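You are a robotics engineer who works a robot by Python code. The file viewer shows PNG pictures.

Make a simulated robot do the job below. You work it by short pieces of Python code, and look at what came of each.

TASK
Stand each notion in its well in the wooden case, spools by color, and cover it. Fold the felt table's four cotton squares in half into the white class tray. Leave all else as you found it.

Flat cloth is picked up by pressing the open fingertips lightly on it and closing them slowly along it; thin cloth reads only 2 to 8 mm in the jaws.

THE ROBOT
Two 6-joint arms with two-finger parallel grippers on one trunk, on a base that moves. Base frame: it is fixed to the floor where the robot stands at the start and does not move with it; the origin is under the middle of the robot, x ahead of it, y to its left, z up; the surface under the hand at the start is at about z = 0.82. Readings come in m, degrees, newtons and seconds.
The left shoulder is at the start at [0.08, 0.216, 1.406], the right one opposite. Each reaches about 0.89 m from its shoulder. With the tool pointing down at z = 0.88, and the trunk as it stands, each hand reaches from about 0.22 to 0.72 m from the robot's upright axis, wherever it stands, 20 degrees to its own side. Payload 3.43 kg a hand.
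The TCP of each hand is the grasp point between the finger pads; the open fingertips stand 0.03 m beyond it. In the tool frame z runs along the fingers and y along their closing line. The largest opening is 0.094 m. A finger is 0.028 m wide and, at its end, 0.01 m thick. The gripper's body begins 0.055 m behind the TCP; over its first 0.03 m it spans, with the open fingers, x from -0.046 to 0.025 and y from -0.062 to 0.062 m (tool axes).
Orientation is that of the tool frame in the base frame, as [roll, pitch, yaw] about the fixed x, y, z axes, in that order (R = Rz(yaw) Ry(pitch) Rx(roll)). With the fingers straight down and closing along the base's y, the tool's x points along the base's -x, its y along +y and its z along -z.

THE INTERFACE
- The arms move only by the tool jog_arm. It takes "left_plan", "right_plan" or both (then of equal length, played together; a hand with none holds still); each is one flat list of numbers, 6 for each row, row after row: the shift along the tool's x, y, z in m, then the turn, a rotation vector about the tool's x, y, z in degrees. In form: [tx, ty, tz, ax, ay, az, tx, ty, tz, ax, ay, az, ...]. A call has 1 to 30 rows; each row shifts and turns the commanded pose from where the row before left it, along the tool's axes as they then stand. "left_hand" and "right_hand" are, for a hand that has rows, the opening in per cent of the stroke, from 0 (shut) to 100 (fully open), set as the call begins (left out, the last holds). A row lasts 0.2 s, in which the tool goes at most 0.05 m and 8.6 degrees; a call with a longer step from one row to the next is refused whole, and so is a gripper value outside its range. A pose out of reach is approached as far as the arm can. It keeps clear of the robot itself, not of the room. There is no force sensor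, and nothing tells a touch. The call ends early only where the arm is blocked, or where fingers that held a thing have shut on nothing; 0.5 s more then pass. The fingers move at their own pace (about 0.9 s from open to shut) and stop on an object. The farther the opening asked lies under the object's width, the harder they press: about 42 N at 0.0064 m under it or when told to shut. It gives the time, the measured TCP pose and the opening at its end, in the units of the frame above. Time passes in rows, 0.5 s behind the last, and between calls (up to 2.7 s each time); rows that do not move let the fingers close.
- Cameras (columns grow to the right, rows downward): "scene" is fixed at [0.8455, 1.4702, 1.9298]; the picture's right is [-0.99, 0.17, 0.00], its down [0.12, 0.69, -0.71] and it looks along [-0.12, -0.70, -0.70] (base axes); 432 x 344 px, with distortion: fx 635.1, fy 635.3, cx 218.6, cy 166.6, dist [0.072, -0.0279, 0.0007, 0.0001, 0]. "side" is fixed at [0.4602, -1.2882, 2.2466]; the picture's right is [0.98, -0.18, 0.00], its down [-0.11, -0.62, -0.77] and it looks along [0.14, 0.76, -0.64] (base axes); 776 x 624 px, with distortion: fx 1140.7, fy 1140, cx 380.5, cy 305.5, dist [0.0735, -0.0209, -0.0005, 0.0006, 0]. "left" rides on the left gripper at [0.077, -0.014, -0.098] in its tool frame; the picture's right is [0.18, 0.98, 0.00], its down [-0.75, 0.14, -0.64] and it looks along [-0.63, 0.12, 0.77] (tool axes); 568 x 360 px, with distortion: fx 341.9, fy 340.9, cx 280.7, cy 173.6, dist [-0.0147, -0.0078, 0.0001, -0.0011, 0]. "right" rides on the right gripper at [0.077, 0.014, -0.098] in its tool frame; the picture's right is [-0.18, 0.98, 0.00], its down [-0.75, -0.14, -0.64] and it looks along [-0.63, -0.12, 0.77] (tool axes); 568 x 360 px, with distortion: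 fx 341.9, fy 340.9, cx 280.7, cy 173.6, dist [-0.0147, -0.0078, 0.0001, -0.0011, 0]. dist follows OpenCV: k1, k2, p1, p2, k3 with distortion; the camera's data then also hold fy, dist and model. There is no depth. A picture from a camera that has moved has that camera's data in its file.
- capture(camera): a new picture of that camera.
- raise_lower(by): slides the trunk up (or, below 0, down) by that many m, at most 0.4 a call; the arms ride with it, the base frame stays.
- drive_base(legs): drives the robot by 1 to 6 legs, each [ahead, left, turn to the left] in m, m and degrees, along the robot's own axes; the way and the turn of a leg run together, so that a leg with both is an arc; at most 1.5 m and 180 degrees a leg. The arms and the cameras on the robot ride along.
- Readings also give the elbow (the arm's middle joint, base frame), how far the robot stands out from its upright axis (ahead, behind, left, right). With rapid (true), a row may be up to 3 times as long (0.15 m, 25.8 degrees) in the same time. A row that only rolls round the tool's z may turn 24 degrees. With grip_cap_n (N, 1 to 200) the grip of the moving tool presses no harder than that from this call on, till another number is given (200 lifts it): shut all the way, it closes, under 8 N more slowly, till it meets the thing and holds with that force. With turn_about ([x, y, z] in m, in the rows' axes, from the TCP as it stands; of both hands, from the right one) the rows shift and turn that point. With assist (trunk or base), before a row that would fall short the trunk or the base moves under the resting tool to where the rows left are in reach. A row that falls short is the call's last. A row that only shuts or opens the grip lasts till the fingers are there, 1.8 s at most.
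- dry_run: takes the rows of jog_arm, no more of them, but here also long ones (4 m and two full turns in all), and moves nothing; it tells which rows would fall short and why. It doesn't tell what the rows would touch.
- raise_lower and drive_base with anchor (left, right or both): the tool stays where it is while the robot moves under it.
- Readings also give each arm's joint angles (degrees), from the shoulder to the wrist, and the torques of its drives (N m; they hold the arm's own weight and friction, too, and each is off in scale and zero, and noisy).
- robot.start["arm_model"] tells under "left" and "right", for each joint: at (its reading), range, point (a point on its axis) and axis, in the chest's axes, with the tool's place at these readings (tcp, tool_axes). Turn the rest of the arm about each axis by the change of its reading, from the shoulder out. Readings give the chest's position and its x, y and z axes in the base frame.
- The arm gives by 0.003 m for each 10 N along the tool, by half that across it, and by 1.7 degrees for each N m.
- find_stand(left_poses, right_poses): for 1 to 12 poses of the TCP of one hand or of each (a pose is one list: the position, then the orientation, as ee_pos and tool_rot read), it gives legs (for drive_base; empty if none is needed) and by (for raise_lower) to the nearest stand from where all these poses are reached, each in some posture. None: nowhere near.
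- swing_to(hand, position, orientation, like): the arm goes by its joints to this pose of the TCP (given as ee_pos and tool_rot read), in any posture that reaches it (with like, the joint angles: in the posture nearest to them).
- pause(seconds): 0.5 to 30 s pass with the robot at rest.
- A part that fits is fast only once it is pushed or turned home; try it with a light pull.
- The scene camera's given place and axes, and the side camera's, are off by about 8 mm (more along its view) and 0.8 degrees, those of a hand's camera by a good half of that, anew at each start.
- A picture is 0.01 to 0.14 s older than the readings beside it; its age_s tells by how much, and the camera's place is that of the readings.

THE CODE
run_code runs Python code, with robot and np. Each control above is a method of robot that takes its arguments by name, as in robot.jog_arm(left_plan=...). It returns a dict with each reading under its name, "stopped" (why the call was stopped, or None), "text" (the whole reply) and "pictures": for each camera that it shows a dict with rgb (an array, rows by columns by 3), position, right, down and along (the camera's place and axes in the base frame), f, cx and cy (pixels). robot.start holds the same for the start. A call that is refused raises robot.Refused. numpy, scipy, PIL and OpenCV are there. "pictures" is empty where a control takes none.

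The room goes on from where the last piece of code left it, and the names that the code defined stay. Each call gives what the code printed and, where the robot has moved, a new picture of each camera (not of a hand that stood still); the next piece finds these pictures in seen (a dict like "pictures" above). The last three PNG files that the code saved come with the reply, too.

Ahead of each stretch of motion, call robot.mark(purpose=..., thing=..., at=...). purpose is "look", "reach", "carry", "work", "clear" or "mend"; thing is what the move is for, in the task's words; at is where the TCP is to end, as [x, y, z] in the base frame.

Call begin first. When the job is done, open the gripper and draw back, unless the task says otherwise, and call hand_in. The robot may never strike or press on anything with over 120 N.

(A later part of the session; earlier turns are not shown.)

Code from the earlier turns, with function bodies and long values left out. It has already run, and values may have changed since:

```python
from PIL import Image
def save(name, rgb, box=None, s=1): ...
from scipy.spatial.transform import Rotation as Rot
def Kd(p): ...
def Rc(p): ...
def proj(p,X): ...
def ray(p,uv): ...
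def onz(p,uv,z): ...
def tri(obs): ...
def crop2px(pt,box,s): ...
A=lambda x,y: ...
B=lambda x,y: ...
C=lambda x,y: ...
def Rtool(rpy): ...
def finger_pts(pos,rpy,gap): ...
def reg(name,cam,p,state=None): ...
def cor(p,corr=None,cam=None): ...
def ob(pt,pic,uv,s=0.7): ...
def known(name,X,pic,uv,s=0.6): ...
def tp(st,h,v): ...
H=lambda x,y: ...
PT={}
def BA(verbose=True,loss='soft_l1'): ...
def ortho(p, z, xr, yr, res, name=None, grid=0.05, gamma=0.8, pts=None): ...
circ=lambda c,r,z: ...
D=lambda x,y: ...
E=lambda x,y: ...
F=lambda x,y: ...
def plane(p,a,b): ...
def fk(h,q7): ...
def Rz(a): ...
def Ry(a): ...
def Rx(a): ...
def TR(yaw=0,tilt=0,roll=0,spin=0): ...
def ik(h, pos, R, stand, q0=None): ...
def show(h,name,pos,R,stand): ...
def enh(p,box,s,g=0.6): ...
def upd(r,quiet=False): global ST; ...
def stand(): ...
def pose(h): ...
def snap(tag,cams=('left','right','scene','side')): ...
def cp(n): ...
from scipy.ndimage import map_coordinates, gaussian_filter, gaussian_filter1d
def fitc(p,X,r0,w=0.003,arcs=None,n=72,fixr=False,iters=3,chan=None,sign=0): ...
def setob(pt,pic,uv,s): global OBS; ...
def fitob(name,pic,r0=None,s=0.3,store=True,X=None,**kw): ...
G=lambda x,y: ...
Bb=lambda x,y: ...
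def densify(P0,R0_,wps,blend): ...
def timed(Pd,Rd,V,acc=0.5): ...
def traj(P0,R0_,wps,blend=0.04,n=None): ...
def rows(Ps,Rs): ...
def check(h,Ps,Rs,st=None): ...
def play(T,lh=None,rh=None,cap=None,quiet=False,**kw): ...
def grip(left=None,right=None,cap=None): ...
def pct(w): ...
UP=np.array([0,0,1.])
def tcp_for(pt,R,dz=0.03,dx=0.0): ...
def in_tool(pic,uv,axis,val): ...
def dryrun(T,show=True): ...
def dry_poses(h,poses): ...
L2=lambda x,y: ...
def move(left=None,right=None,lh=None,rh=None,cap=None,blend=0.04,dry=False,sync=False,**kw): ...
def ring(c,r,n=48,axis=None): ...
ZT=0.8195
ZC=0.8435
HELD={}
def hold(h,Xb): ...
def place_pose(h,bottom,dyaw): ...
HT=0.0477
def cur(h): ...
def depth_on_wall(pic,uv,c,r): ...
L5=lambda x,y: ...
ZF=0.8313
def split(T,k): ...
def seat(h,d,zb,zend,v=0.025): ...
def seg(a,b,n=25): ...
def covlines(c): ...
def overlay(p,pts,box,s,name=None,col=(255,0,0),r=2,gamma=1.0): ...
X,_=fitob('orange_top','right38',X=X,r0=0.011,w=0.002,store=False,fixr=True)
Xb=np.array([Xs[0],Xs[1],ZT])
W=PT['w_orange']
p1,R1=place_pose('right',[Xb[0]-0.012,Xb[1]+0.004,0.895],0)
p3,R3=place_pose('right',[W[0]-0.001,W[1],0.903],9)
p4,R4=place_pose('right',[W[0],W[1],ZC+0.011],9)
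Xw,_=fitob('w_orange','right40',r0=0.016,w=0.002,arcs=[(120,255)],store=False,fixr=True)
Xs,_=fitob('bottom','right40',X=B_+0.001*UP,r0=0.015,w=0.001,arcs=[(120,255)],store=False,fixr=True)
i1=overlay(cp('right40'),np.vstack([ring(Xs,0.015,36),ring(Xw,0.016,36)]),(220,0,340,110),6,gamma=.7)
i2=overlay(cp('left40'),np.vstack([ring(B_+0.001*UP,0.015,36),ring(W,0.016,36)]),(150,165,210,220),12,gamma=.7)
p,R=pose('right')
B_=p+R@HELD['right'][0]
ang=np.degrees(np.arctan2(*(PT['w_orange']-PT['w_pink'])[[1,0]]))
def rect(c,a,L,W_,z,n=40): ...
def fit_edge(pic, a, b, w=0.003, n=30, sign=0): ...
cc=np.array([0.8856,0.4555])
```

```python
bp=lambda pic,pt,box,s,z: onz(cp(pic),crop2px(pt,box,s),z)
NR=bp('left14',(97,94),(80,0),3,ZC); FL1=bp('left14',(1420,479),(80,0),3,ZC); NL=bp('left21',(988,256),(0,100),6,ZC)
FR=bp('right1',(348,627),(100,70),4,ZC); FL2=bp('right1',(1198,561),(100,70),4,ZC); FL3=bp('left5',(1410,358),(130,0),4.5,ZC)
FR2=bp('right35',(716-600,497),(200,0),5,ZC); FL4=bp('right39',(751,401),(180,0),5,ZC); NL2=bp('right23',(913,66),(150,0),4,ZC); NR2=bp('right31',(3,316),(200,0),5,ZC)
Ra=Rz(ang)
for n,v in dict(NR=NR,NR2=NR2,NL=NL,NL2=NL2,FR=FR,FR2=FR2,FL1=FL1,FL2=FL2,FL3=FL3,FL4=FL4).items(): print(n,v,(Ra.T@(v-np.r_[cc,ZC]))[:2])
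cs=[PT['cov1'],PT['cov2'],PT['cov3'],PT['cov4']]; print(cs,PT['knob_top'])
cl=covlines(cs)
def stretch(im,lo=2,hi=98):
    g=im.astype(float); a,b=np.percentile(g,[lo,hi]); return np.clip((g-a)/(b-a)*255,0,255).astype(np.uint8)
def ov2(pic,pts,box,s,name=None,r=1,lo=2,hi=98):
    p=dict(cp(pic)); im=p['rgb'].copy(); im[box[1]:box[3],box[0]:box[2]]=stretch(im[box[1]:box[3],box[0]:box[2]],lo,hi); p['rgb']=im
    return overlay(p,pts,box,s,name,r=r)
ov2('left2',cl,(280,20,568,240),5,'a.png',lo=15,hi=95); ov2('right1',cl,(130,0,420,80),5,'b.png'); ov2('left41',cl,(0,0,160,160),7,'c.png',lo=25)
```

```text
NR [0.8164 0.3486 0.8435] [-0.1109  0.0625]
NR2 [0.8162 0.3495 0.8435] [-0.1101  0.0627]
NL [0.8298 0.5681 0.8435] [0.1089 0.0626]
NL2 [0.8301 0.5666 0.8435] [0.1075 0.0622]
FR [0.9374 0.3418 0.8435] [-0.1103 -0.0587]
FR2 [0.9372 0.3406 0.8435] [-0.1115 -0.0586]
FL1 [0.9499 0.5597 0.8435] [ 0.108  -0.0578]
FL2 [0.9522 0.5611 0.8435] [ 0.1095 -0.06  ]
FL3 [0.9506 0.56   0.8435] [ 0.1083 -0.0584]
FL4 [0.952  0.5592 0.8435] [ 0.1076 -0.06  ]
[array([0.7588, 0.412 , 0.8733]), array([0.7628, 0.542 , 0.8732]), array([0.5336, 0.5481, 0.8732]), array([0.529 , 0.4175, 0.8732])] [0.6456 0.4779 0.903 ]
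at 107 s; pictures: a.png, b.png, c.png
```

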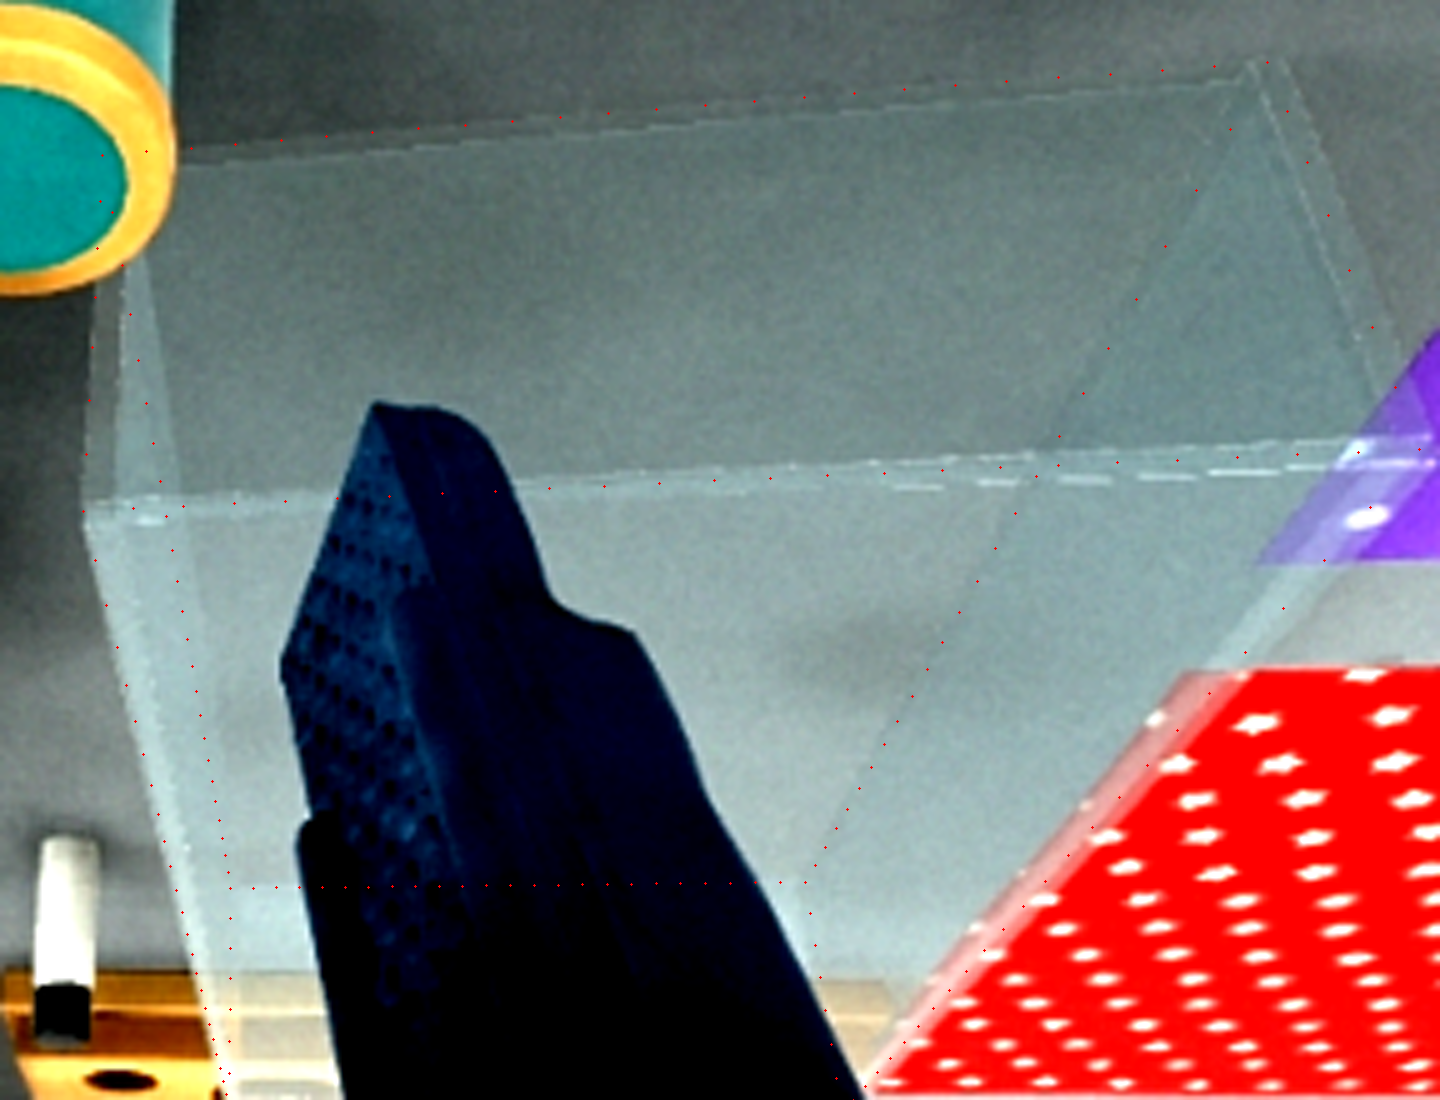

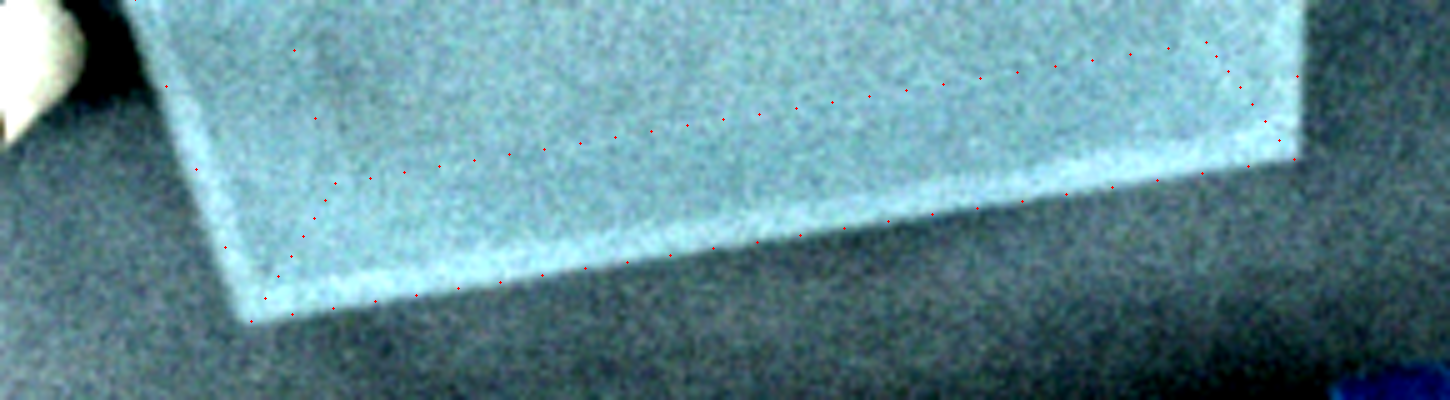

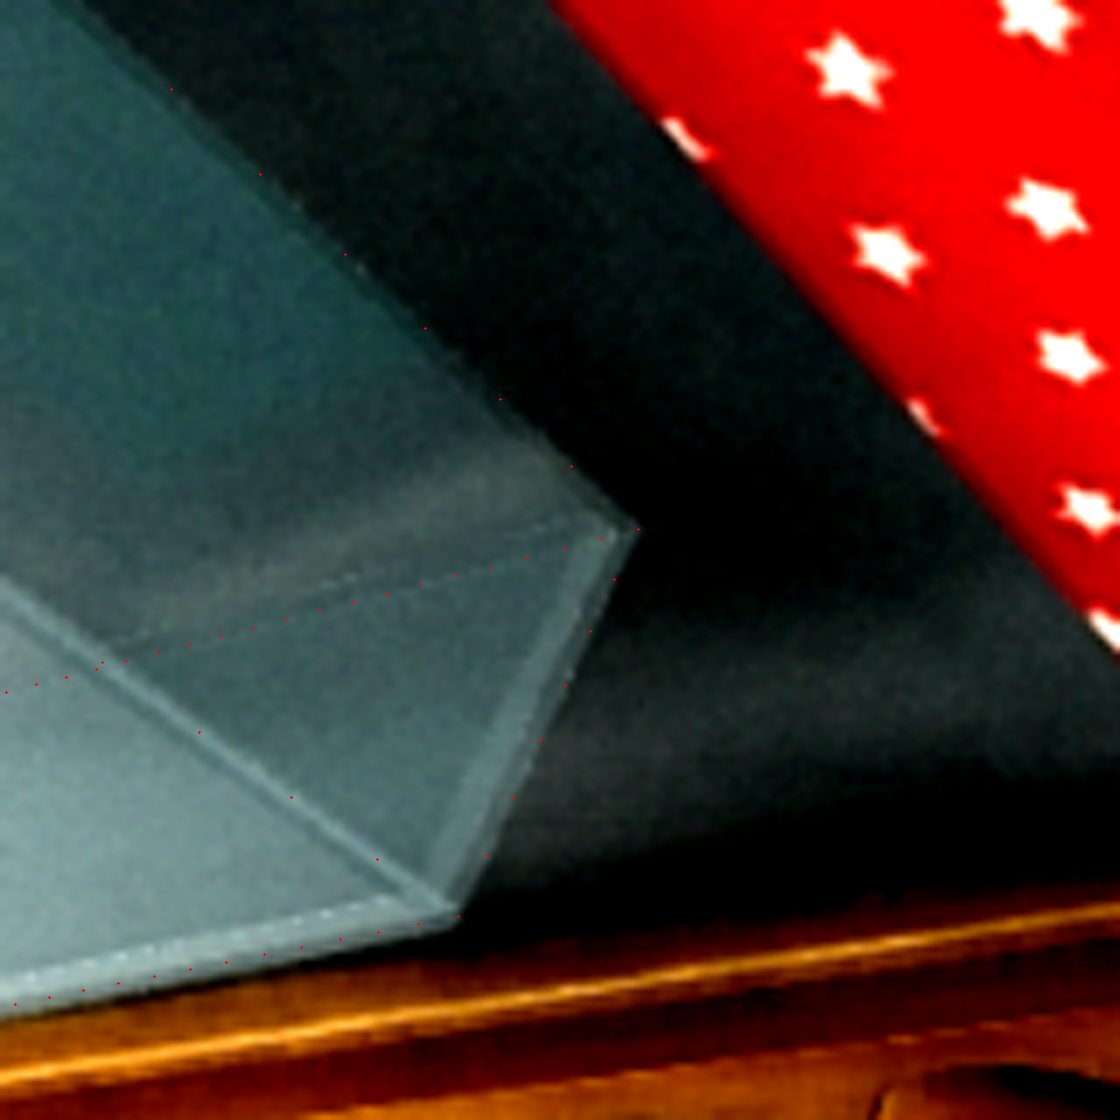

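```python
p,R=pose('right')
robot.mark(purpose='clear',thing='orange spool',at=[float(x) for x in p+0.05*UP])
r=grip(right=pct(0.036))
CASE=np.array([0.8837,0.4545]); CANG=86.48
KN=np.array([0.6459,0.4797,0.903])
def cover_path(Rg,g,c0,a0,dyaw):
    b=Rg.T@(np.r_[c0,ZT]-g)
    f=lambda c,z,dy: (np.r_[c,z]-Rz(dy)@Rg@b,Rz(dy)@Rg)
    return [(*f(c0+np.array([0.004,0]),ZT+0.025,0),0.1),(*f(c0+np.array([0.035,-0.006]),0.893,dyaw*0.4),0.16),(*f(CASE+np.array([-0.07,0.005]),0.897,dyaw),0.16),(*f(CASE,0.897,dyaw),0.12),(*f(CASE,0.886,dyaw),0.05)],f
for yaw,dy in ((-22,88.1),(-15,88.1),(68,-91.9)):
    for tilt in (24,28):
        Rg=TR(yaw,tilt); g=tcp_for([KN[0],KN[1],0.8845],Rg)
        wps,f=cover_path(Rg,g,KN[:2],-1.6,dy)
        Ps,Rs=traj(g+0.035*UP,Rg,[(g,Rg)]+wps+[f(CASE,ZF,dy)],0.02); print(yaw,tilt,end=' '); check('right',Ps,Rs,stand())
```

```text
t 108.2 stopped None base [0.1856, 0.4884, -0.7] chest [0.187, 0.4874, 1.3201]
  left [0.7356, 0.7206, 0.9431] [-179.7, 20.4, 150.1] gap 0.0223 q [8.0, 15.1, 0.0, 110.7, 13.2, -109.0, -31.4]
  right [0.9069, 0.5283, 0.8922] [-179.6, 27.0, -173.8] gap 0.0361 q [-24.7, 45.1, 0.0, 48.8, -9.2, -68.4, 19.8]
    right err mm [ 0.3  0.1 -0.2] deg [0. 0. 0.]
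-22 24 right: 25 rows, ik err 0.0000, lowest elbow [0.34 0.33 0.97] q min [ -40.   10.   61.  -23. -114.  -55.] max [-10.  44. 121.  20. -89.  51.] max step 7.0
-22 28 right: 25 rows, ik err 0.0000, lowest elbow [0.33 0.33 0.97] q min [ -42.    8.   63.  -27. -111.  -56.] max [ -9.  42. 123.  24. -88.  52.] max step 7.0
-15 24 right: 25 rows, ik err 0.0000, lowest elbow [0.33 0.33 0.97] q min [ -39.    8.   57.  -21. -112.  -62.] max [ -9.  46. 122.  22. -90.  45.] max step 8.0
-15 28 right: 25 rows, ik err 0.0000, lowest elbow [0.32 0.32 0.96] q min [ -41.    7.   59.  -24. -109.  -63.] max [ -8.  45. 124.  26. -89.  46.] max step 7.0
68 24 right: 26 rows, ik err 0.0000, lowest elbow [0.35 0.3  0.97] q min [ -27.    8.   66.  -19. -111.  -41.] max [-19.  42. 122.  19. -88.  45.] max step 6.0
68 28 right: 26 rows, ik err 0.0000, lowest elbow [0.33 0.29 0.96] q min [ -28.    6.   68.  -22. -107.  -42.] max [-18.  40. 124.  22. -86.  46.] max step 6.0
at 108 s; pictures: scene, right, side
```

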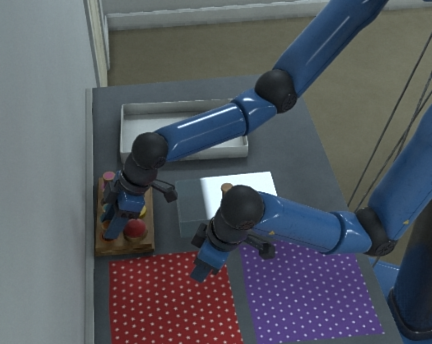

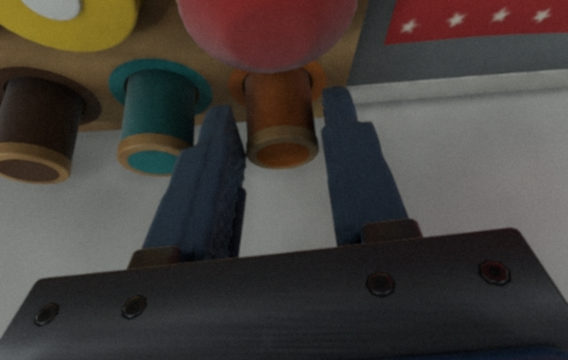

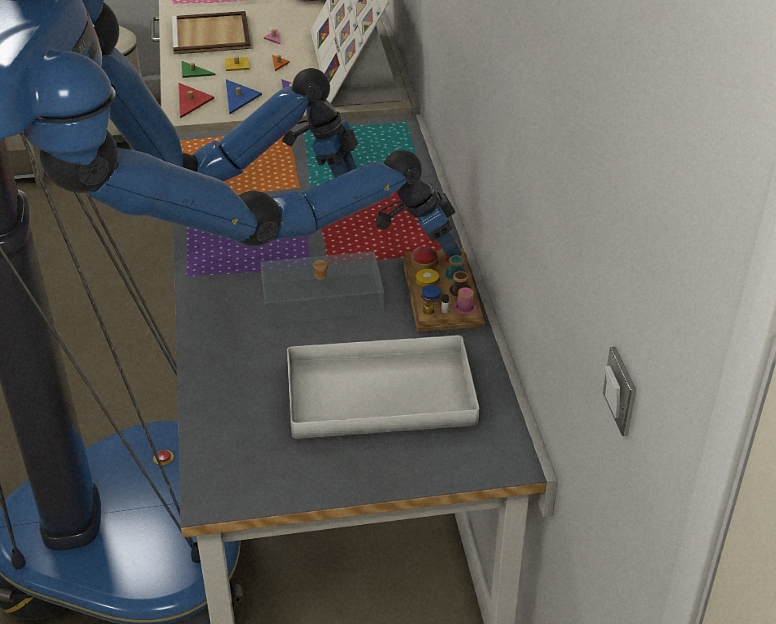

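```python
p,R=pose('right')
r=move(right=[(p+np.array([-0.002,0.001,0.04]),R,0.15)],quiet=True)
Rg=TR(-15,26); g=tcp_for([KN[0],KN[1],0.8845],Rg)
robot.mark(purpose='reach',thing='cover',at=[float(x) for x in g])
r=move(right=[(np.array([0.80,0.51,0.95]),TR(-3,26)),(g+0.042*UP+np.array([0.01,0,0]),Rg),(g+0.022*UP,Rg,0.08)],blend=0.02,rh=pct(0.048))
snap('42',('right','left'))
Xk,rk=fitob('knob','right42',X=KN,r0=0.014,w=0.004,store=False,arcs=[(-100,70)])
overlay(cp('right42'),np.vstack([ring(KN,0.014),ring([KN[0],KN[1],0.8732],0.011)]),(170,0,420,190),5,'a.png',gamma=.7)
```

```text
right: 3 rows, ik err 0.0001, lowest elbow [0.52 0.39 1.09] q min [-25.  45.  49.  -9. -76.  19.] max [-25.  45.  56.  -9. -68.  20.] max step 4.0
    right err mm [ 0.  -0.5  0.3] deg [ 0. -0.  0.]
right: 9 rows, ik err 0.0000, lowest elbow [0.33 0.33 0.97] q min [ -40.    8.   56.  -22. -110.   19.] max [-25.  45. 118.  -9. -76.  45.] max step 11.0
t 111.5 stopped None base [0.1856, 0.4884, -0.7] chest [0.187, 0.4875, 1.3201]
  left [0.7353, 0.7209, 0.9434] [-179.7, 20.4, 150.1] gap 0.0223 q [8.1, 15.1, 0.0, 110.8, 13.3, -109.0, -31.4]
  right [0.6329, 0.4832, 0.9332] [179.8, 26.2, 165.0] gap 0.0481 q [-40.4, 7.4, 0.0, 117.6, -22.2, -107.7, 44.9]
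    right err mm [-0.3  0.1 -0.3] deg [ 0.12 -0.24  0.09]
knob       right42   [0.6451 0.48   0.903 ] r 0.0142 rms 0.15mm d [-0.8  0.3]
at 111 s; pictures: scene, right, side, a.png
```

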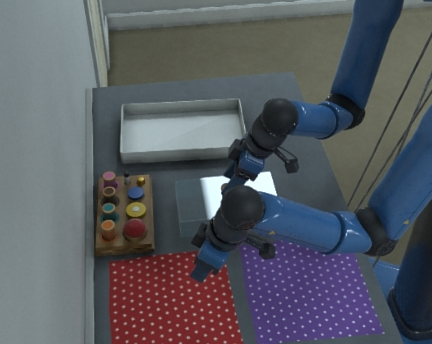

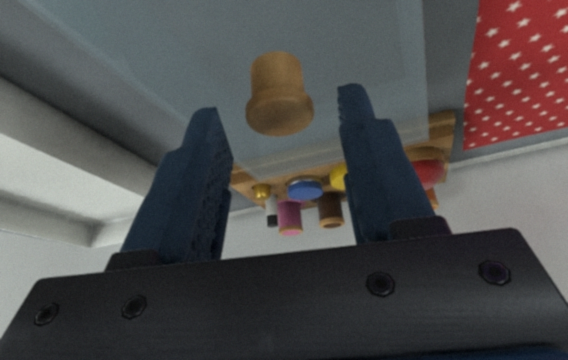

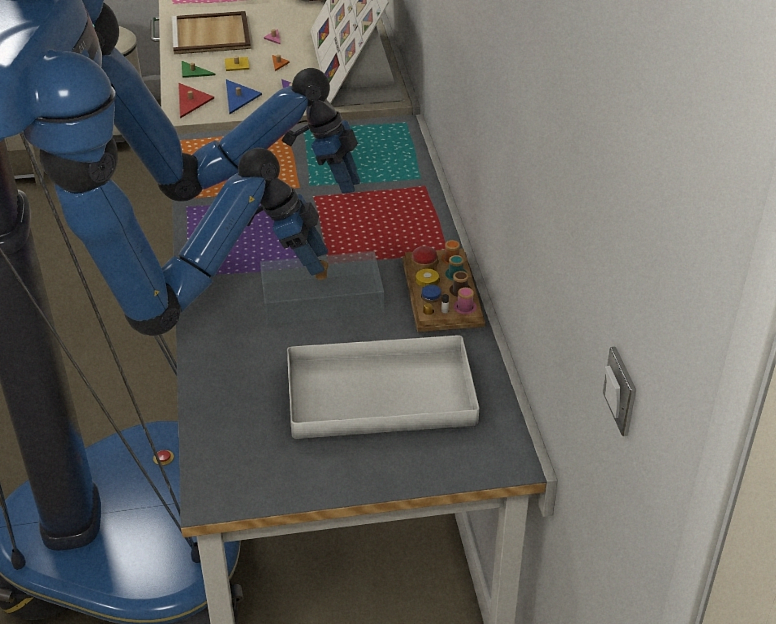

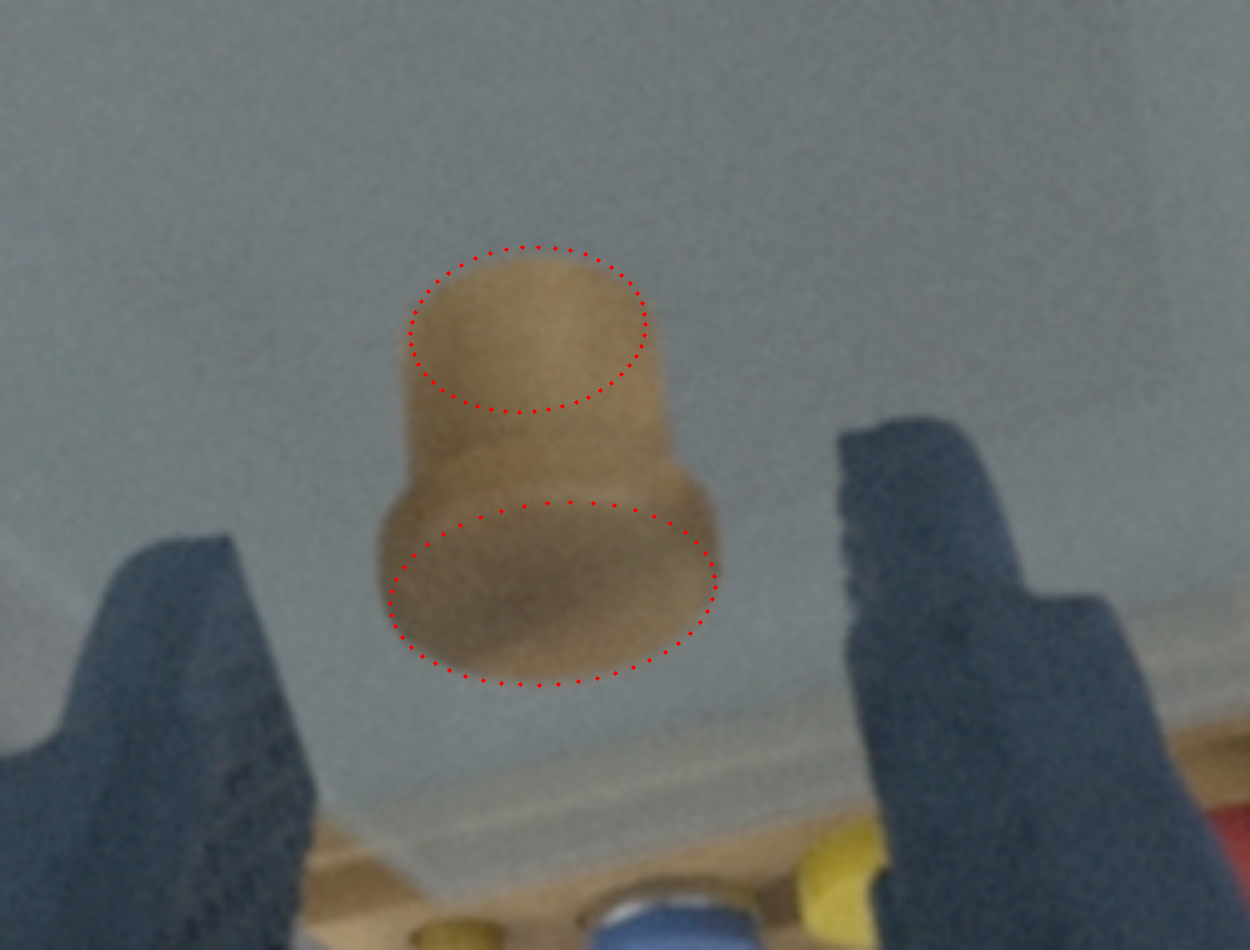

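```python
g=tcp_for([0.6460,0.4800,0.8845],Rg)
r=move(right=[(g,Rg,0.05)])
r=grip(right=0,cap=30)
snap('43',('right','left','side','scene'))
def covmodel(c,a,zb,Rm=np.eye(3),L=0.230,W_=0.132,Hh=0.0537,n=30):
    k=[np.array([su*L/2,sv*W_/2,0]) for su,sv in((1,1),(1,-1),(-1,-1),(-1,1))]; kt=[x+Hh*UP for x in k]
    pts=np.vstack([seg(k[i],k[(i+1)%4],n) for i in range(4)]+[seg(kt[i],kt[(i+1)%4],n) for i in range(4)]+[seg(k[i],kt[i],8) for i in range(4)])
    return pts@(Rm@Rz(a)).T+np.r_[c[:2],zb]
cm=covmodel([0.6459,0.4799],-1.6,ZT)
ov2('right43',cm,(0,0,568,230),2.6,'a.png',lo=10,hi=97); ov2('left43',cm,(0,0,160,160),7,'b.png',lo=25); ov2('side43',cm,(250,240,400,330),9,'c.png',lo=10,hi=97)
```

```text
right: 3 rows, ik err 0.0001, lowest elbow [0.32 0.32 0.96] q min [ -40.    6.  115.  -22. -108.   45.] max [ -40.    7.  117.  -22. -104.   46.] max step 1.0
t 112.4 stopped None base [0.1856, 0.4884, -0.7] chest [0.1871, 0.4874, 1.3201]
  left [0.7353, 0.7208, 0.9433] [-179.7, 20.4, 150.1] gap 0.0223 q [8.1, 15.1, 0.0, 110.8, 13.3, -109.0, -31.4]
  right [0.6335, 0.4832, 0.9117] [179.9, 25.7, 165.1] gap 0.0481 q [-40.1, 6.2, 0.0, 115.0, -21.4, -104.6, 46.2]
    right err mm [ 0.2 -0.2  0.2] deg [0.16 0.27 0.14]
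t 113.8 stopped None base [0.1857, 0.4884, -0.7] chest [0.1873, 0.4873, 1.3201]
  left [0.7355, 0.7208, 0.9432] [-179.7, 20.4, 150.1] gap 0.0223 q [8.1, 15.1, 0.0, 110.7, 13.3, -109.0, -31.4]
  right [0.6336, 0.4832, 0.912] [179.9, 25.7, 165.0] gap 0.029 q [-40.1, 6.2, 0.0, 115.0, -21.4, -104.6, 46.2]
    right err mm [0.1 0.  0.3] deg [ 0.   0.  -0.1]
at 114 s; pictures: scene, right, side, a.png, b.png, c.png
```

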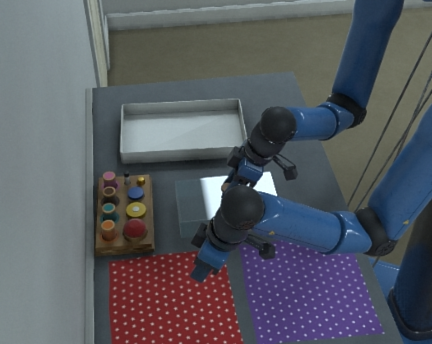

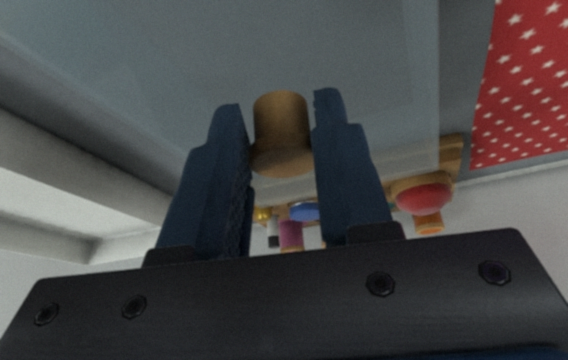

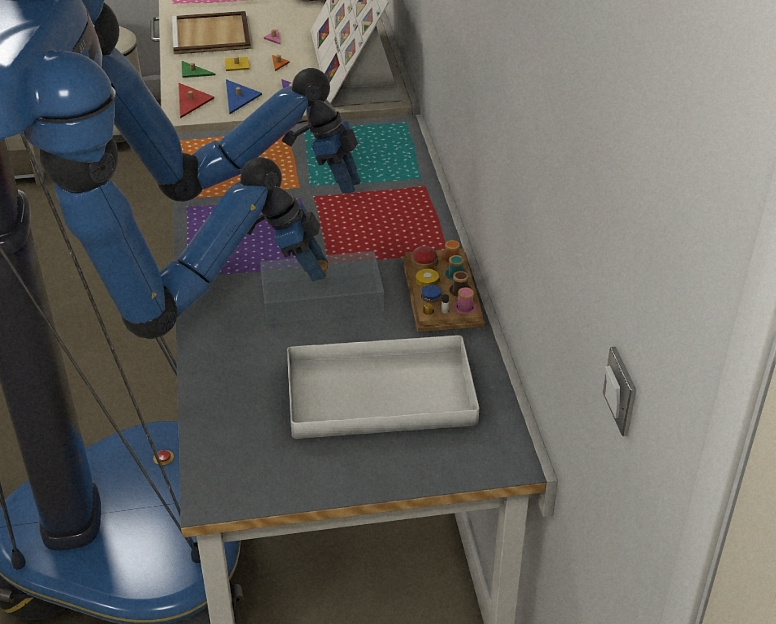

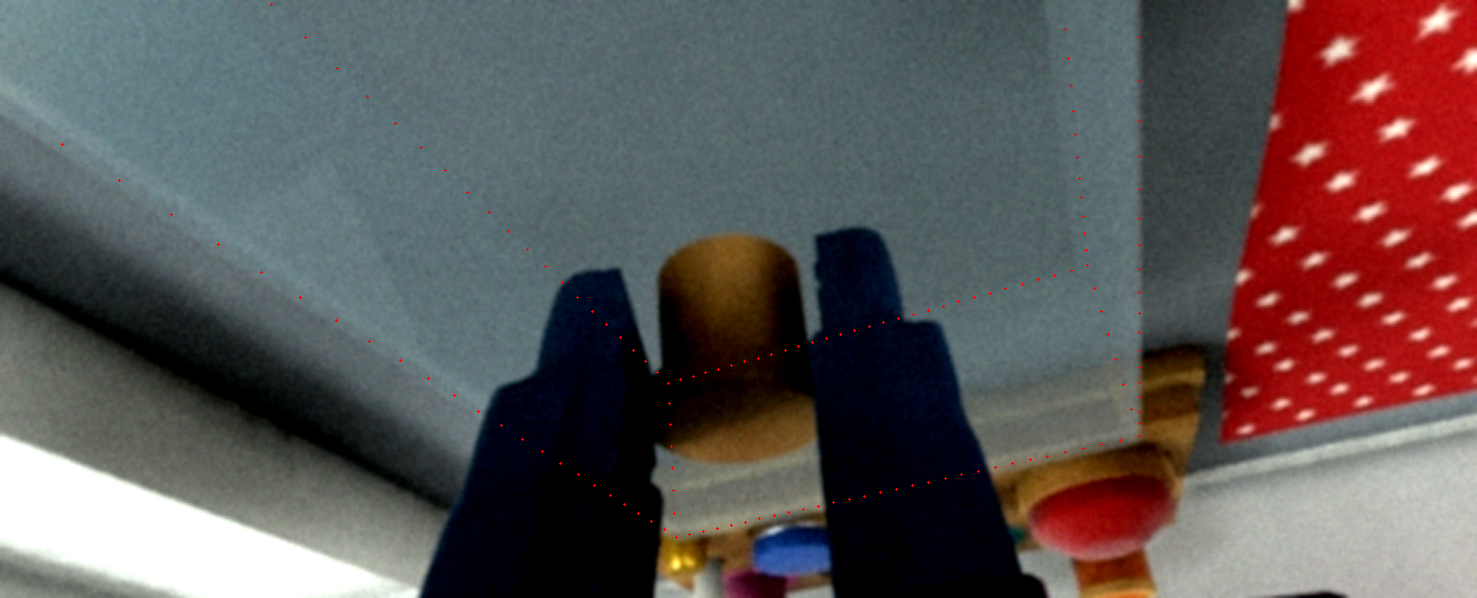

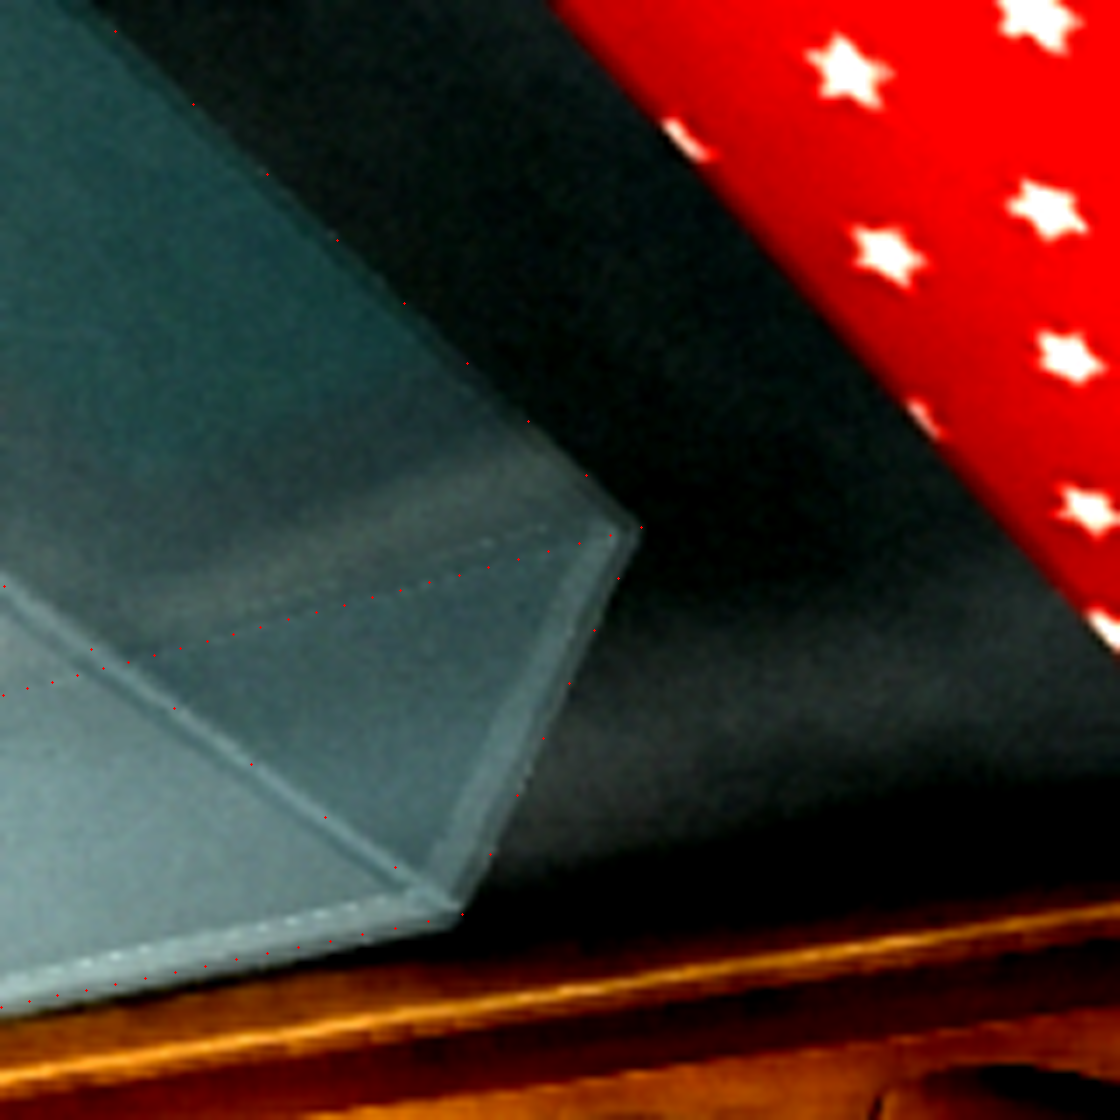

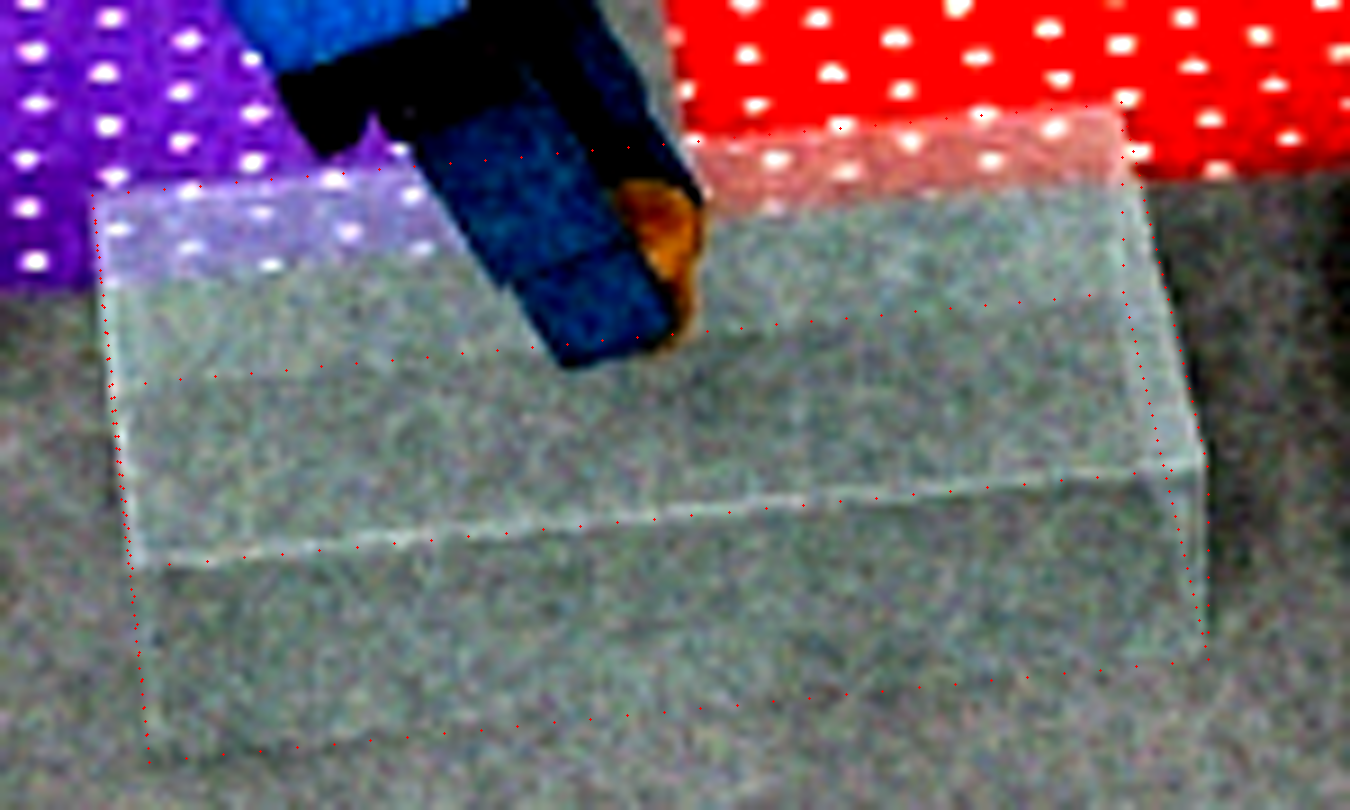

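```python
pg,Rg=pose('right'); c0=np.array([0.6459,0.4799]); DY=CANG+1.6
wps,fcov=cover_path(Rg,pg,c0,-1.6,DY)
bcov=Rg.T@(np.r_[c0,ZT]-pg); Rcov=Rg.T@Rz(-1.6)
def cov_now():
    p,R=pose('right'); c=p+R@bcov; Rm=R@Rcov
    print('cover bottom centre',c,'rpy',Rot.from_matrix(Rm).as_euler('xyz',degrees=True)); return covmodel(c,0,c[2],Rm),c,Rm
robot.mark(purpose='carry',thing='cover',at=[float(x) for x in fcov(CASE,ZF,DY)[0]])
r=move(right=wps,blend=0.02)
snap('44',('right','left','side','scene'))
cm,c,Rm=cov_now()
ov2('right44',cm,(0,0,568,230),2.6,'a.png',lo=5,hi=97); ov2('left44',cm,(0,100,240,260),6,'b.png',lo=5); ov2('side44',cm,(385,205,505,340),8,'c.png',lo=3,hi=97)
```

```text
right: 22 rows, ik err 0.0000, lowest elbow [0.32 0.32 0.96] q min [ -40.    6.   64.  -22. -109.  -59.] max [ -9.  45. 123.  24. -97.  46.] max step 7.0
t 118.5 stopped None base [0.1856, 0.4884, -0.7] chest [0.1876, 0.4874, 1.3201]
  left [0.7357, 0.7208, 0.943] [-179.7, 20.4, 150.1] gap 0.0223 q [8.1, 15.1, 0.0, 110.8, 13.3, -109.0, -31.4]
  right [0.8802, 0.4422, 0.9782] [-179.7, 25.4, -106.9] gap 0.029 q [-8.8, 45.0, 0.0, 64.9, 22.9, -97.5, -59.1]
    right err mm [ 0.2 -0.1 -0.3] deg [-0.39 -0.26 -0.15]
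cover bottom centre [0.8844 0.4537 0.8856] rpy [-0.2821  0.375  86.3266]
at 119 s; pictures: scene, right, side, a.png, b.png, c.png
```

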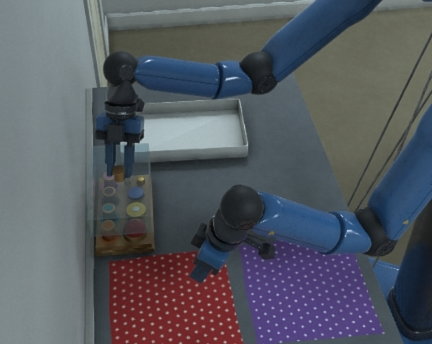

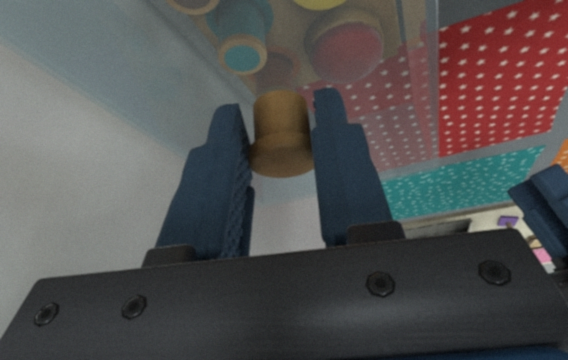

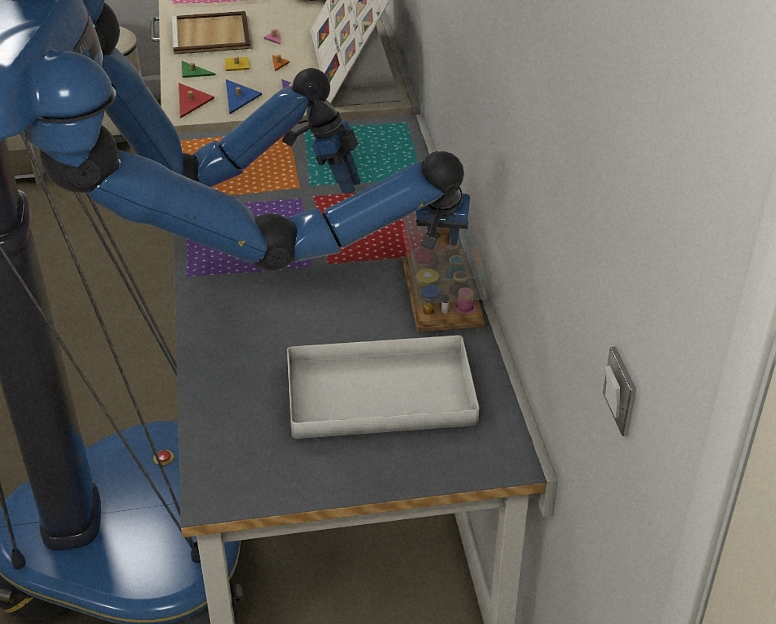

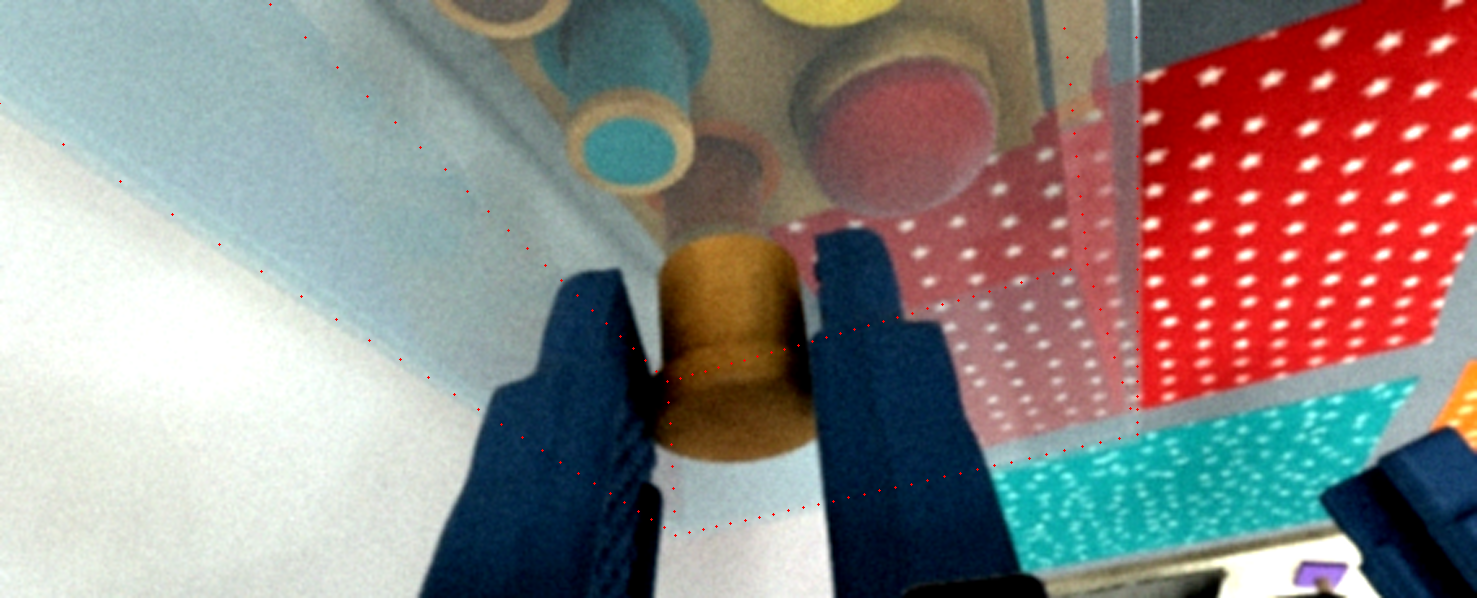

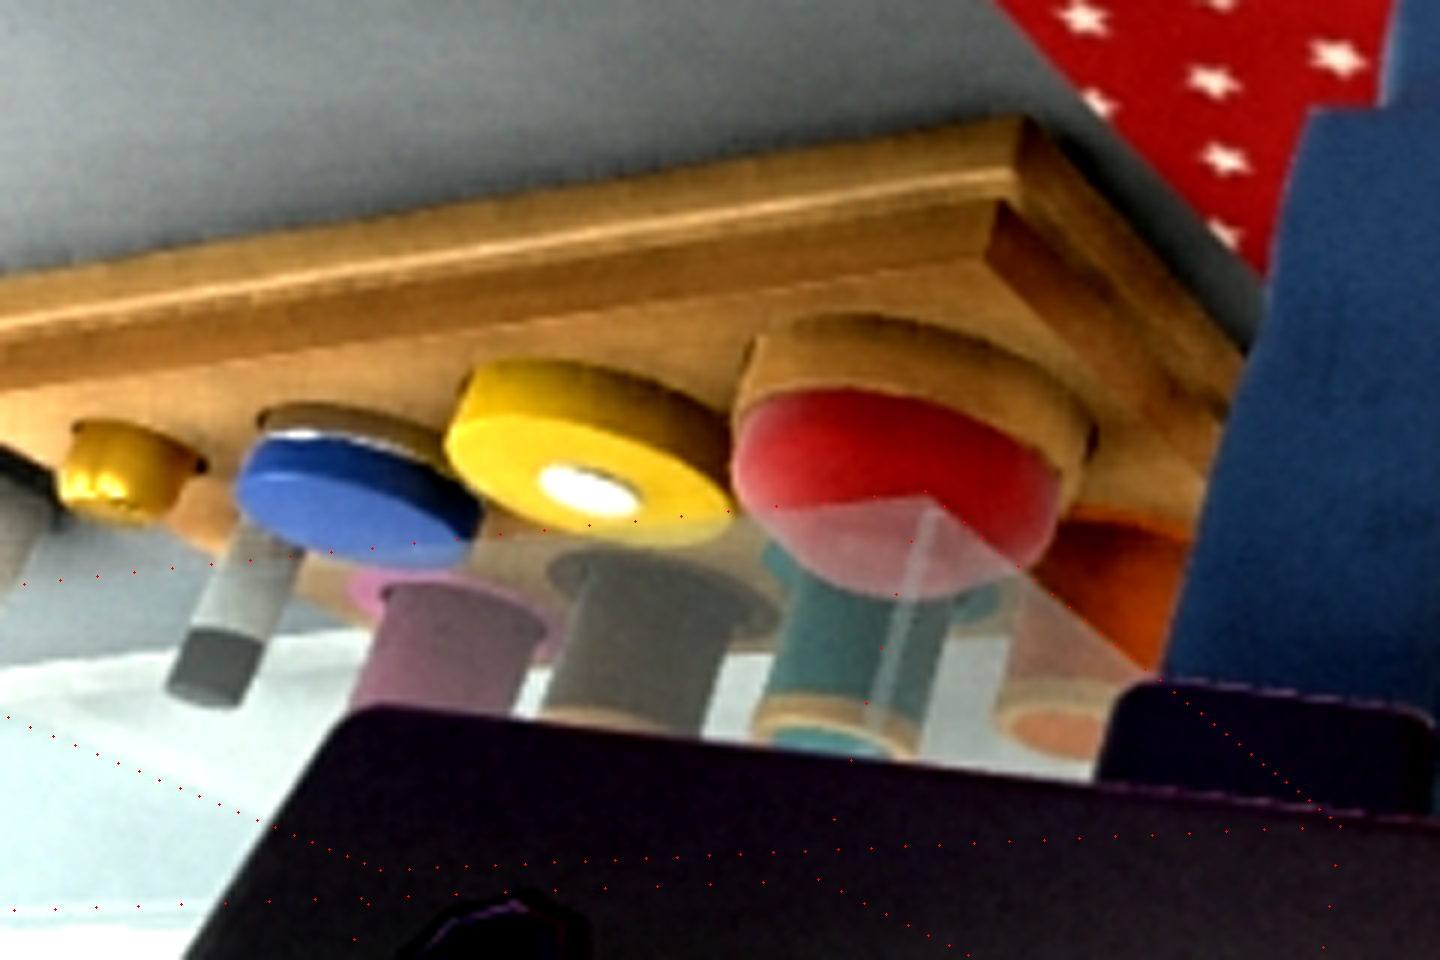

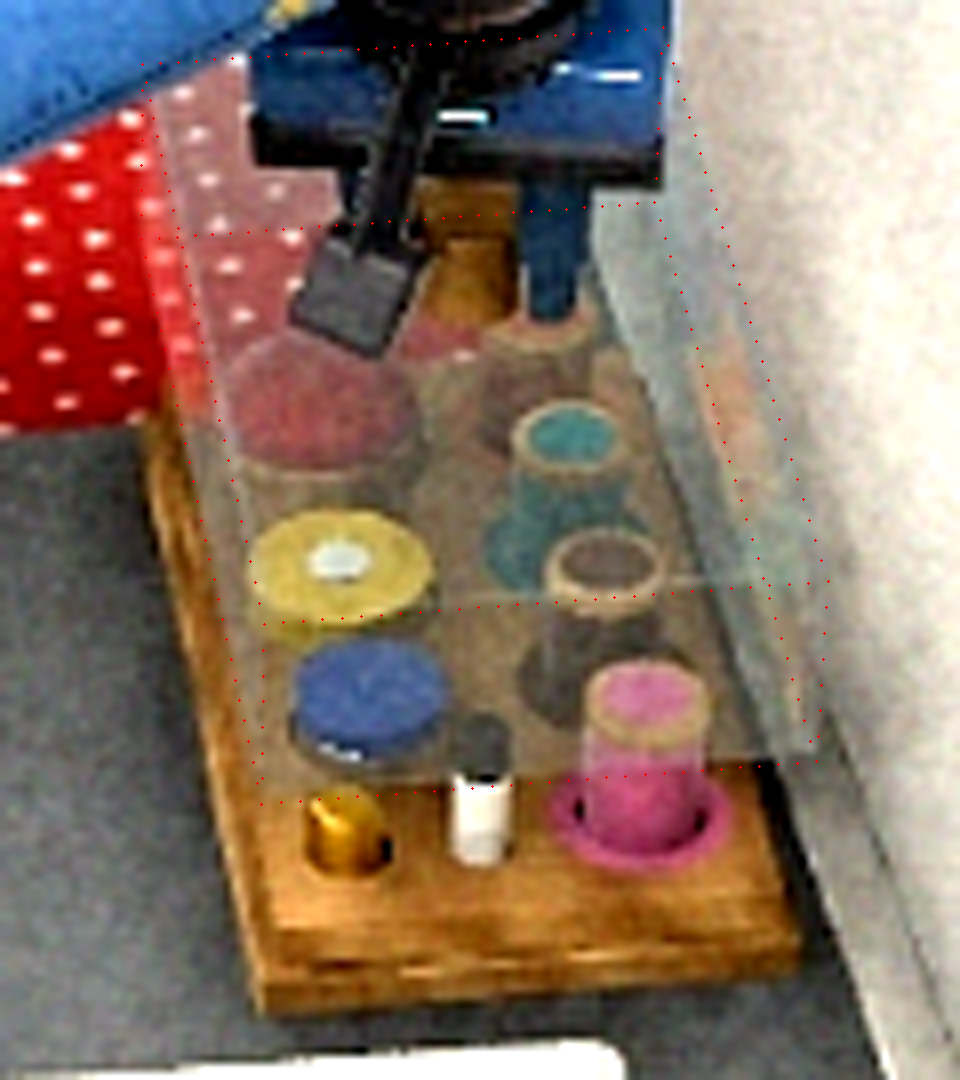

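```python
pt,Rt_=fcov(CASE,0.8495,DY)
r=move(right=[(pt,Rt_,0.05)])
snap('45',('right','left','side','scene'))
cm,c,Rm=cov_now()
blk=rect(CASE,CANG,0.219,0.1214,ZC)
ov2('left45',np.vstack([cm,blk]),(0,100,240,260),6,'b.png',lo=5); ov2('side45',np.vstack([cm,blk]),(385,215,505,340),8,'c.png',lo=3,hi=97); ov2('scene45',np.vstack([cm,blk]),(80,145,170,265),8,'a.png',lo=3,hi=97)
```

```text
right: 4 rows, ik err 0.0000, lowest elbow [0.54 0.31 1.08] q min [ -9.  44.  60.  23. -97. -61.] max [ -9.  45.  65.  23. -92. -59.] max step 1.0
t 119.8 stopped None base [0.1856, 0.4884, -0.7] chest [0.1875, 0.4873, 1.3201]
  left [0.7356, 0.7208, 0.9432] [-179.7, 20.4, 150.1] gap 0.0223 q [8.1, 15.1, 0.0, 110.8, 13.3, -109.0, -31.4]
  right [0.88, 0.4421, 0.9417] [179.8, 25.7, -107.1] gap 0.029 q [-8.6, 43.9, 0.0, 60.4, 23.2, -92.5, -61.3]
    right err mm [ 0.  -0.2 -0.3] deg [ 0.03  0.09 -0.14]
cover bottom centre [0.8836 0.4543 0.8492] rpy [ 0.0876 -0.0209 86.3433]
at 120 s; pictures: scene, right, side, b.png, c.png, a.png
```

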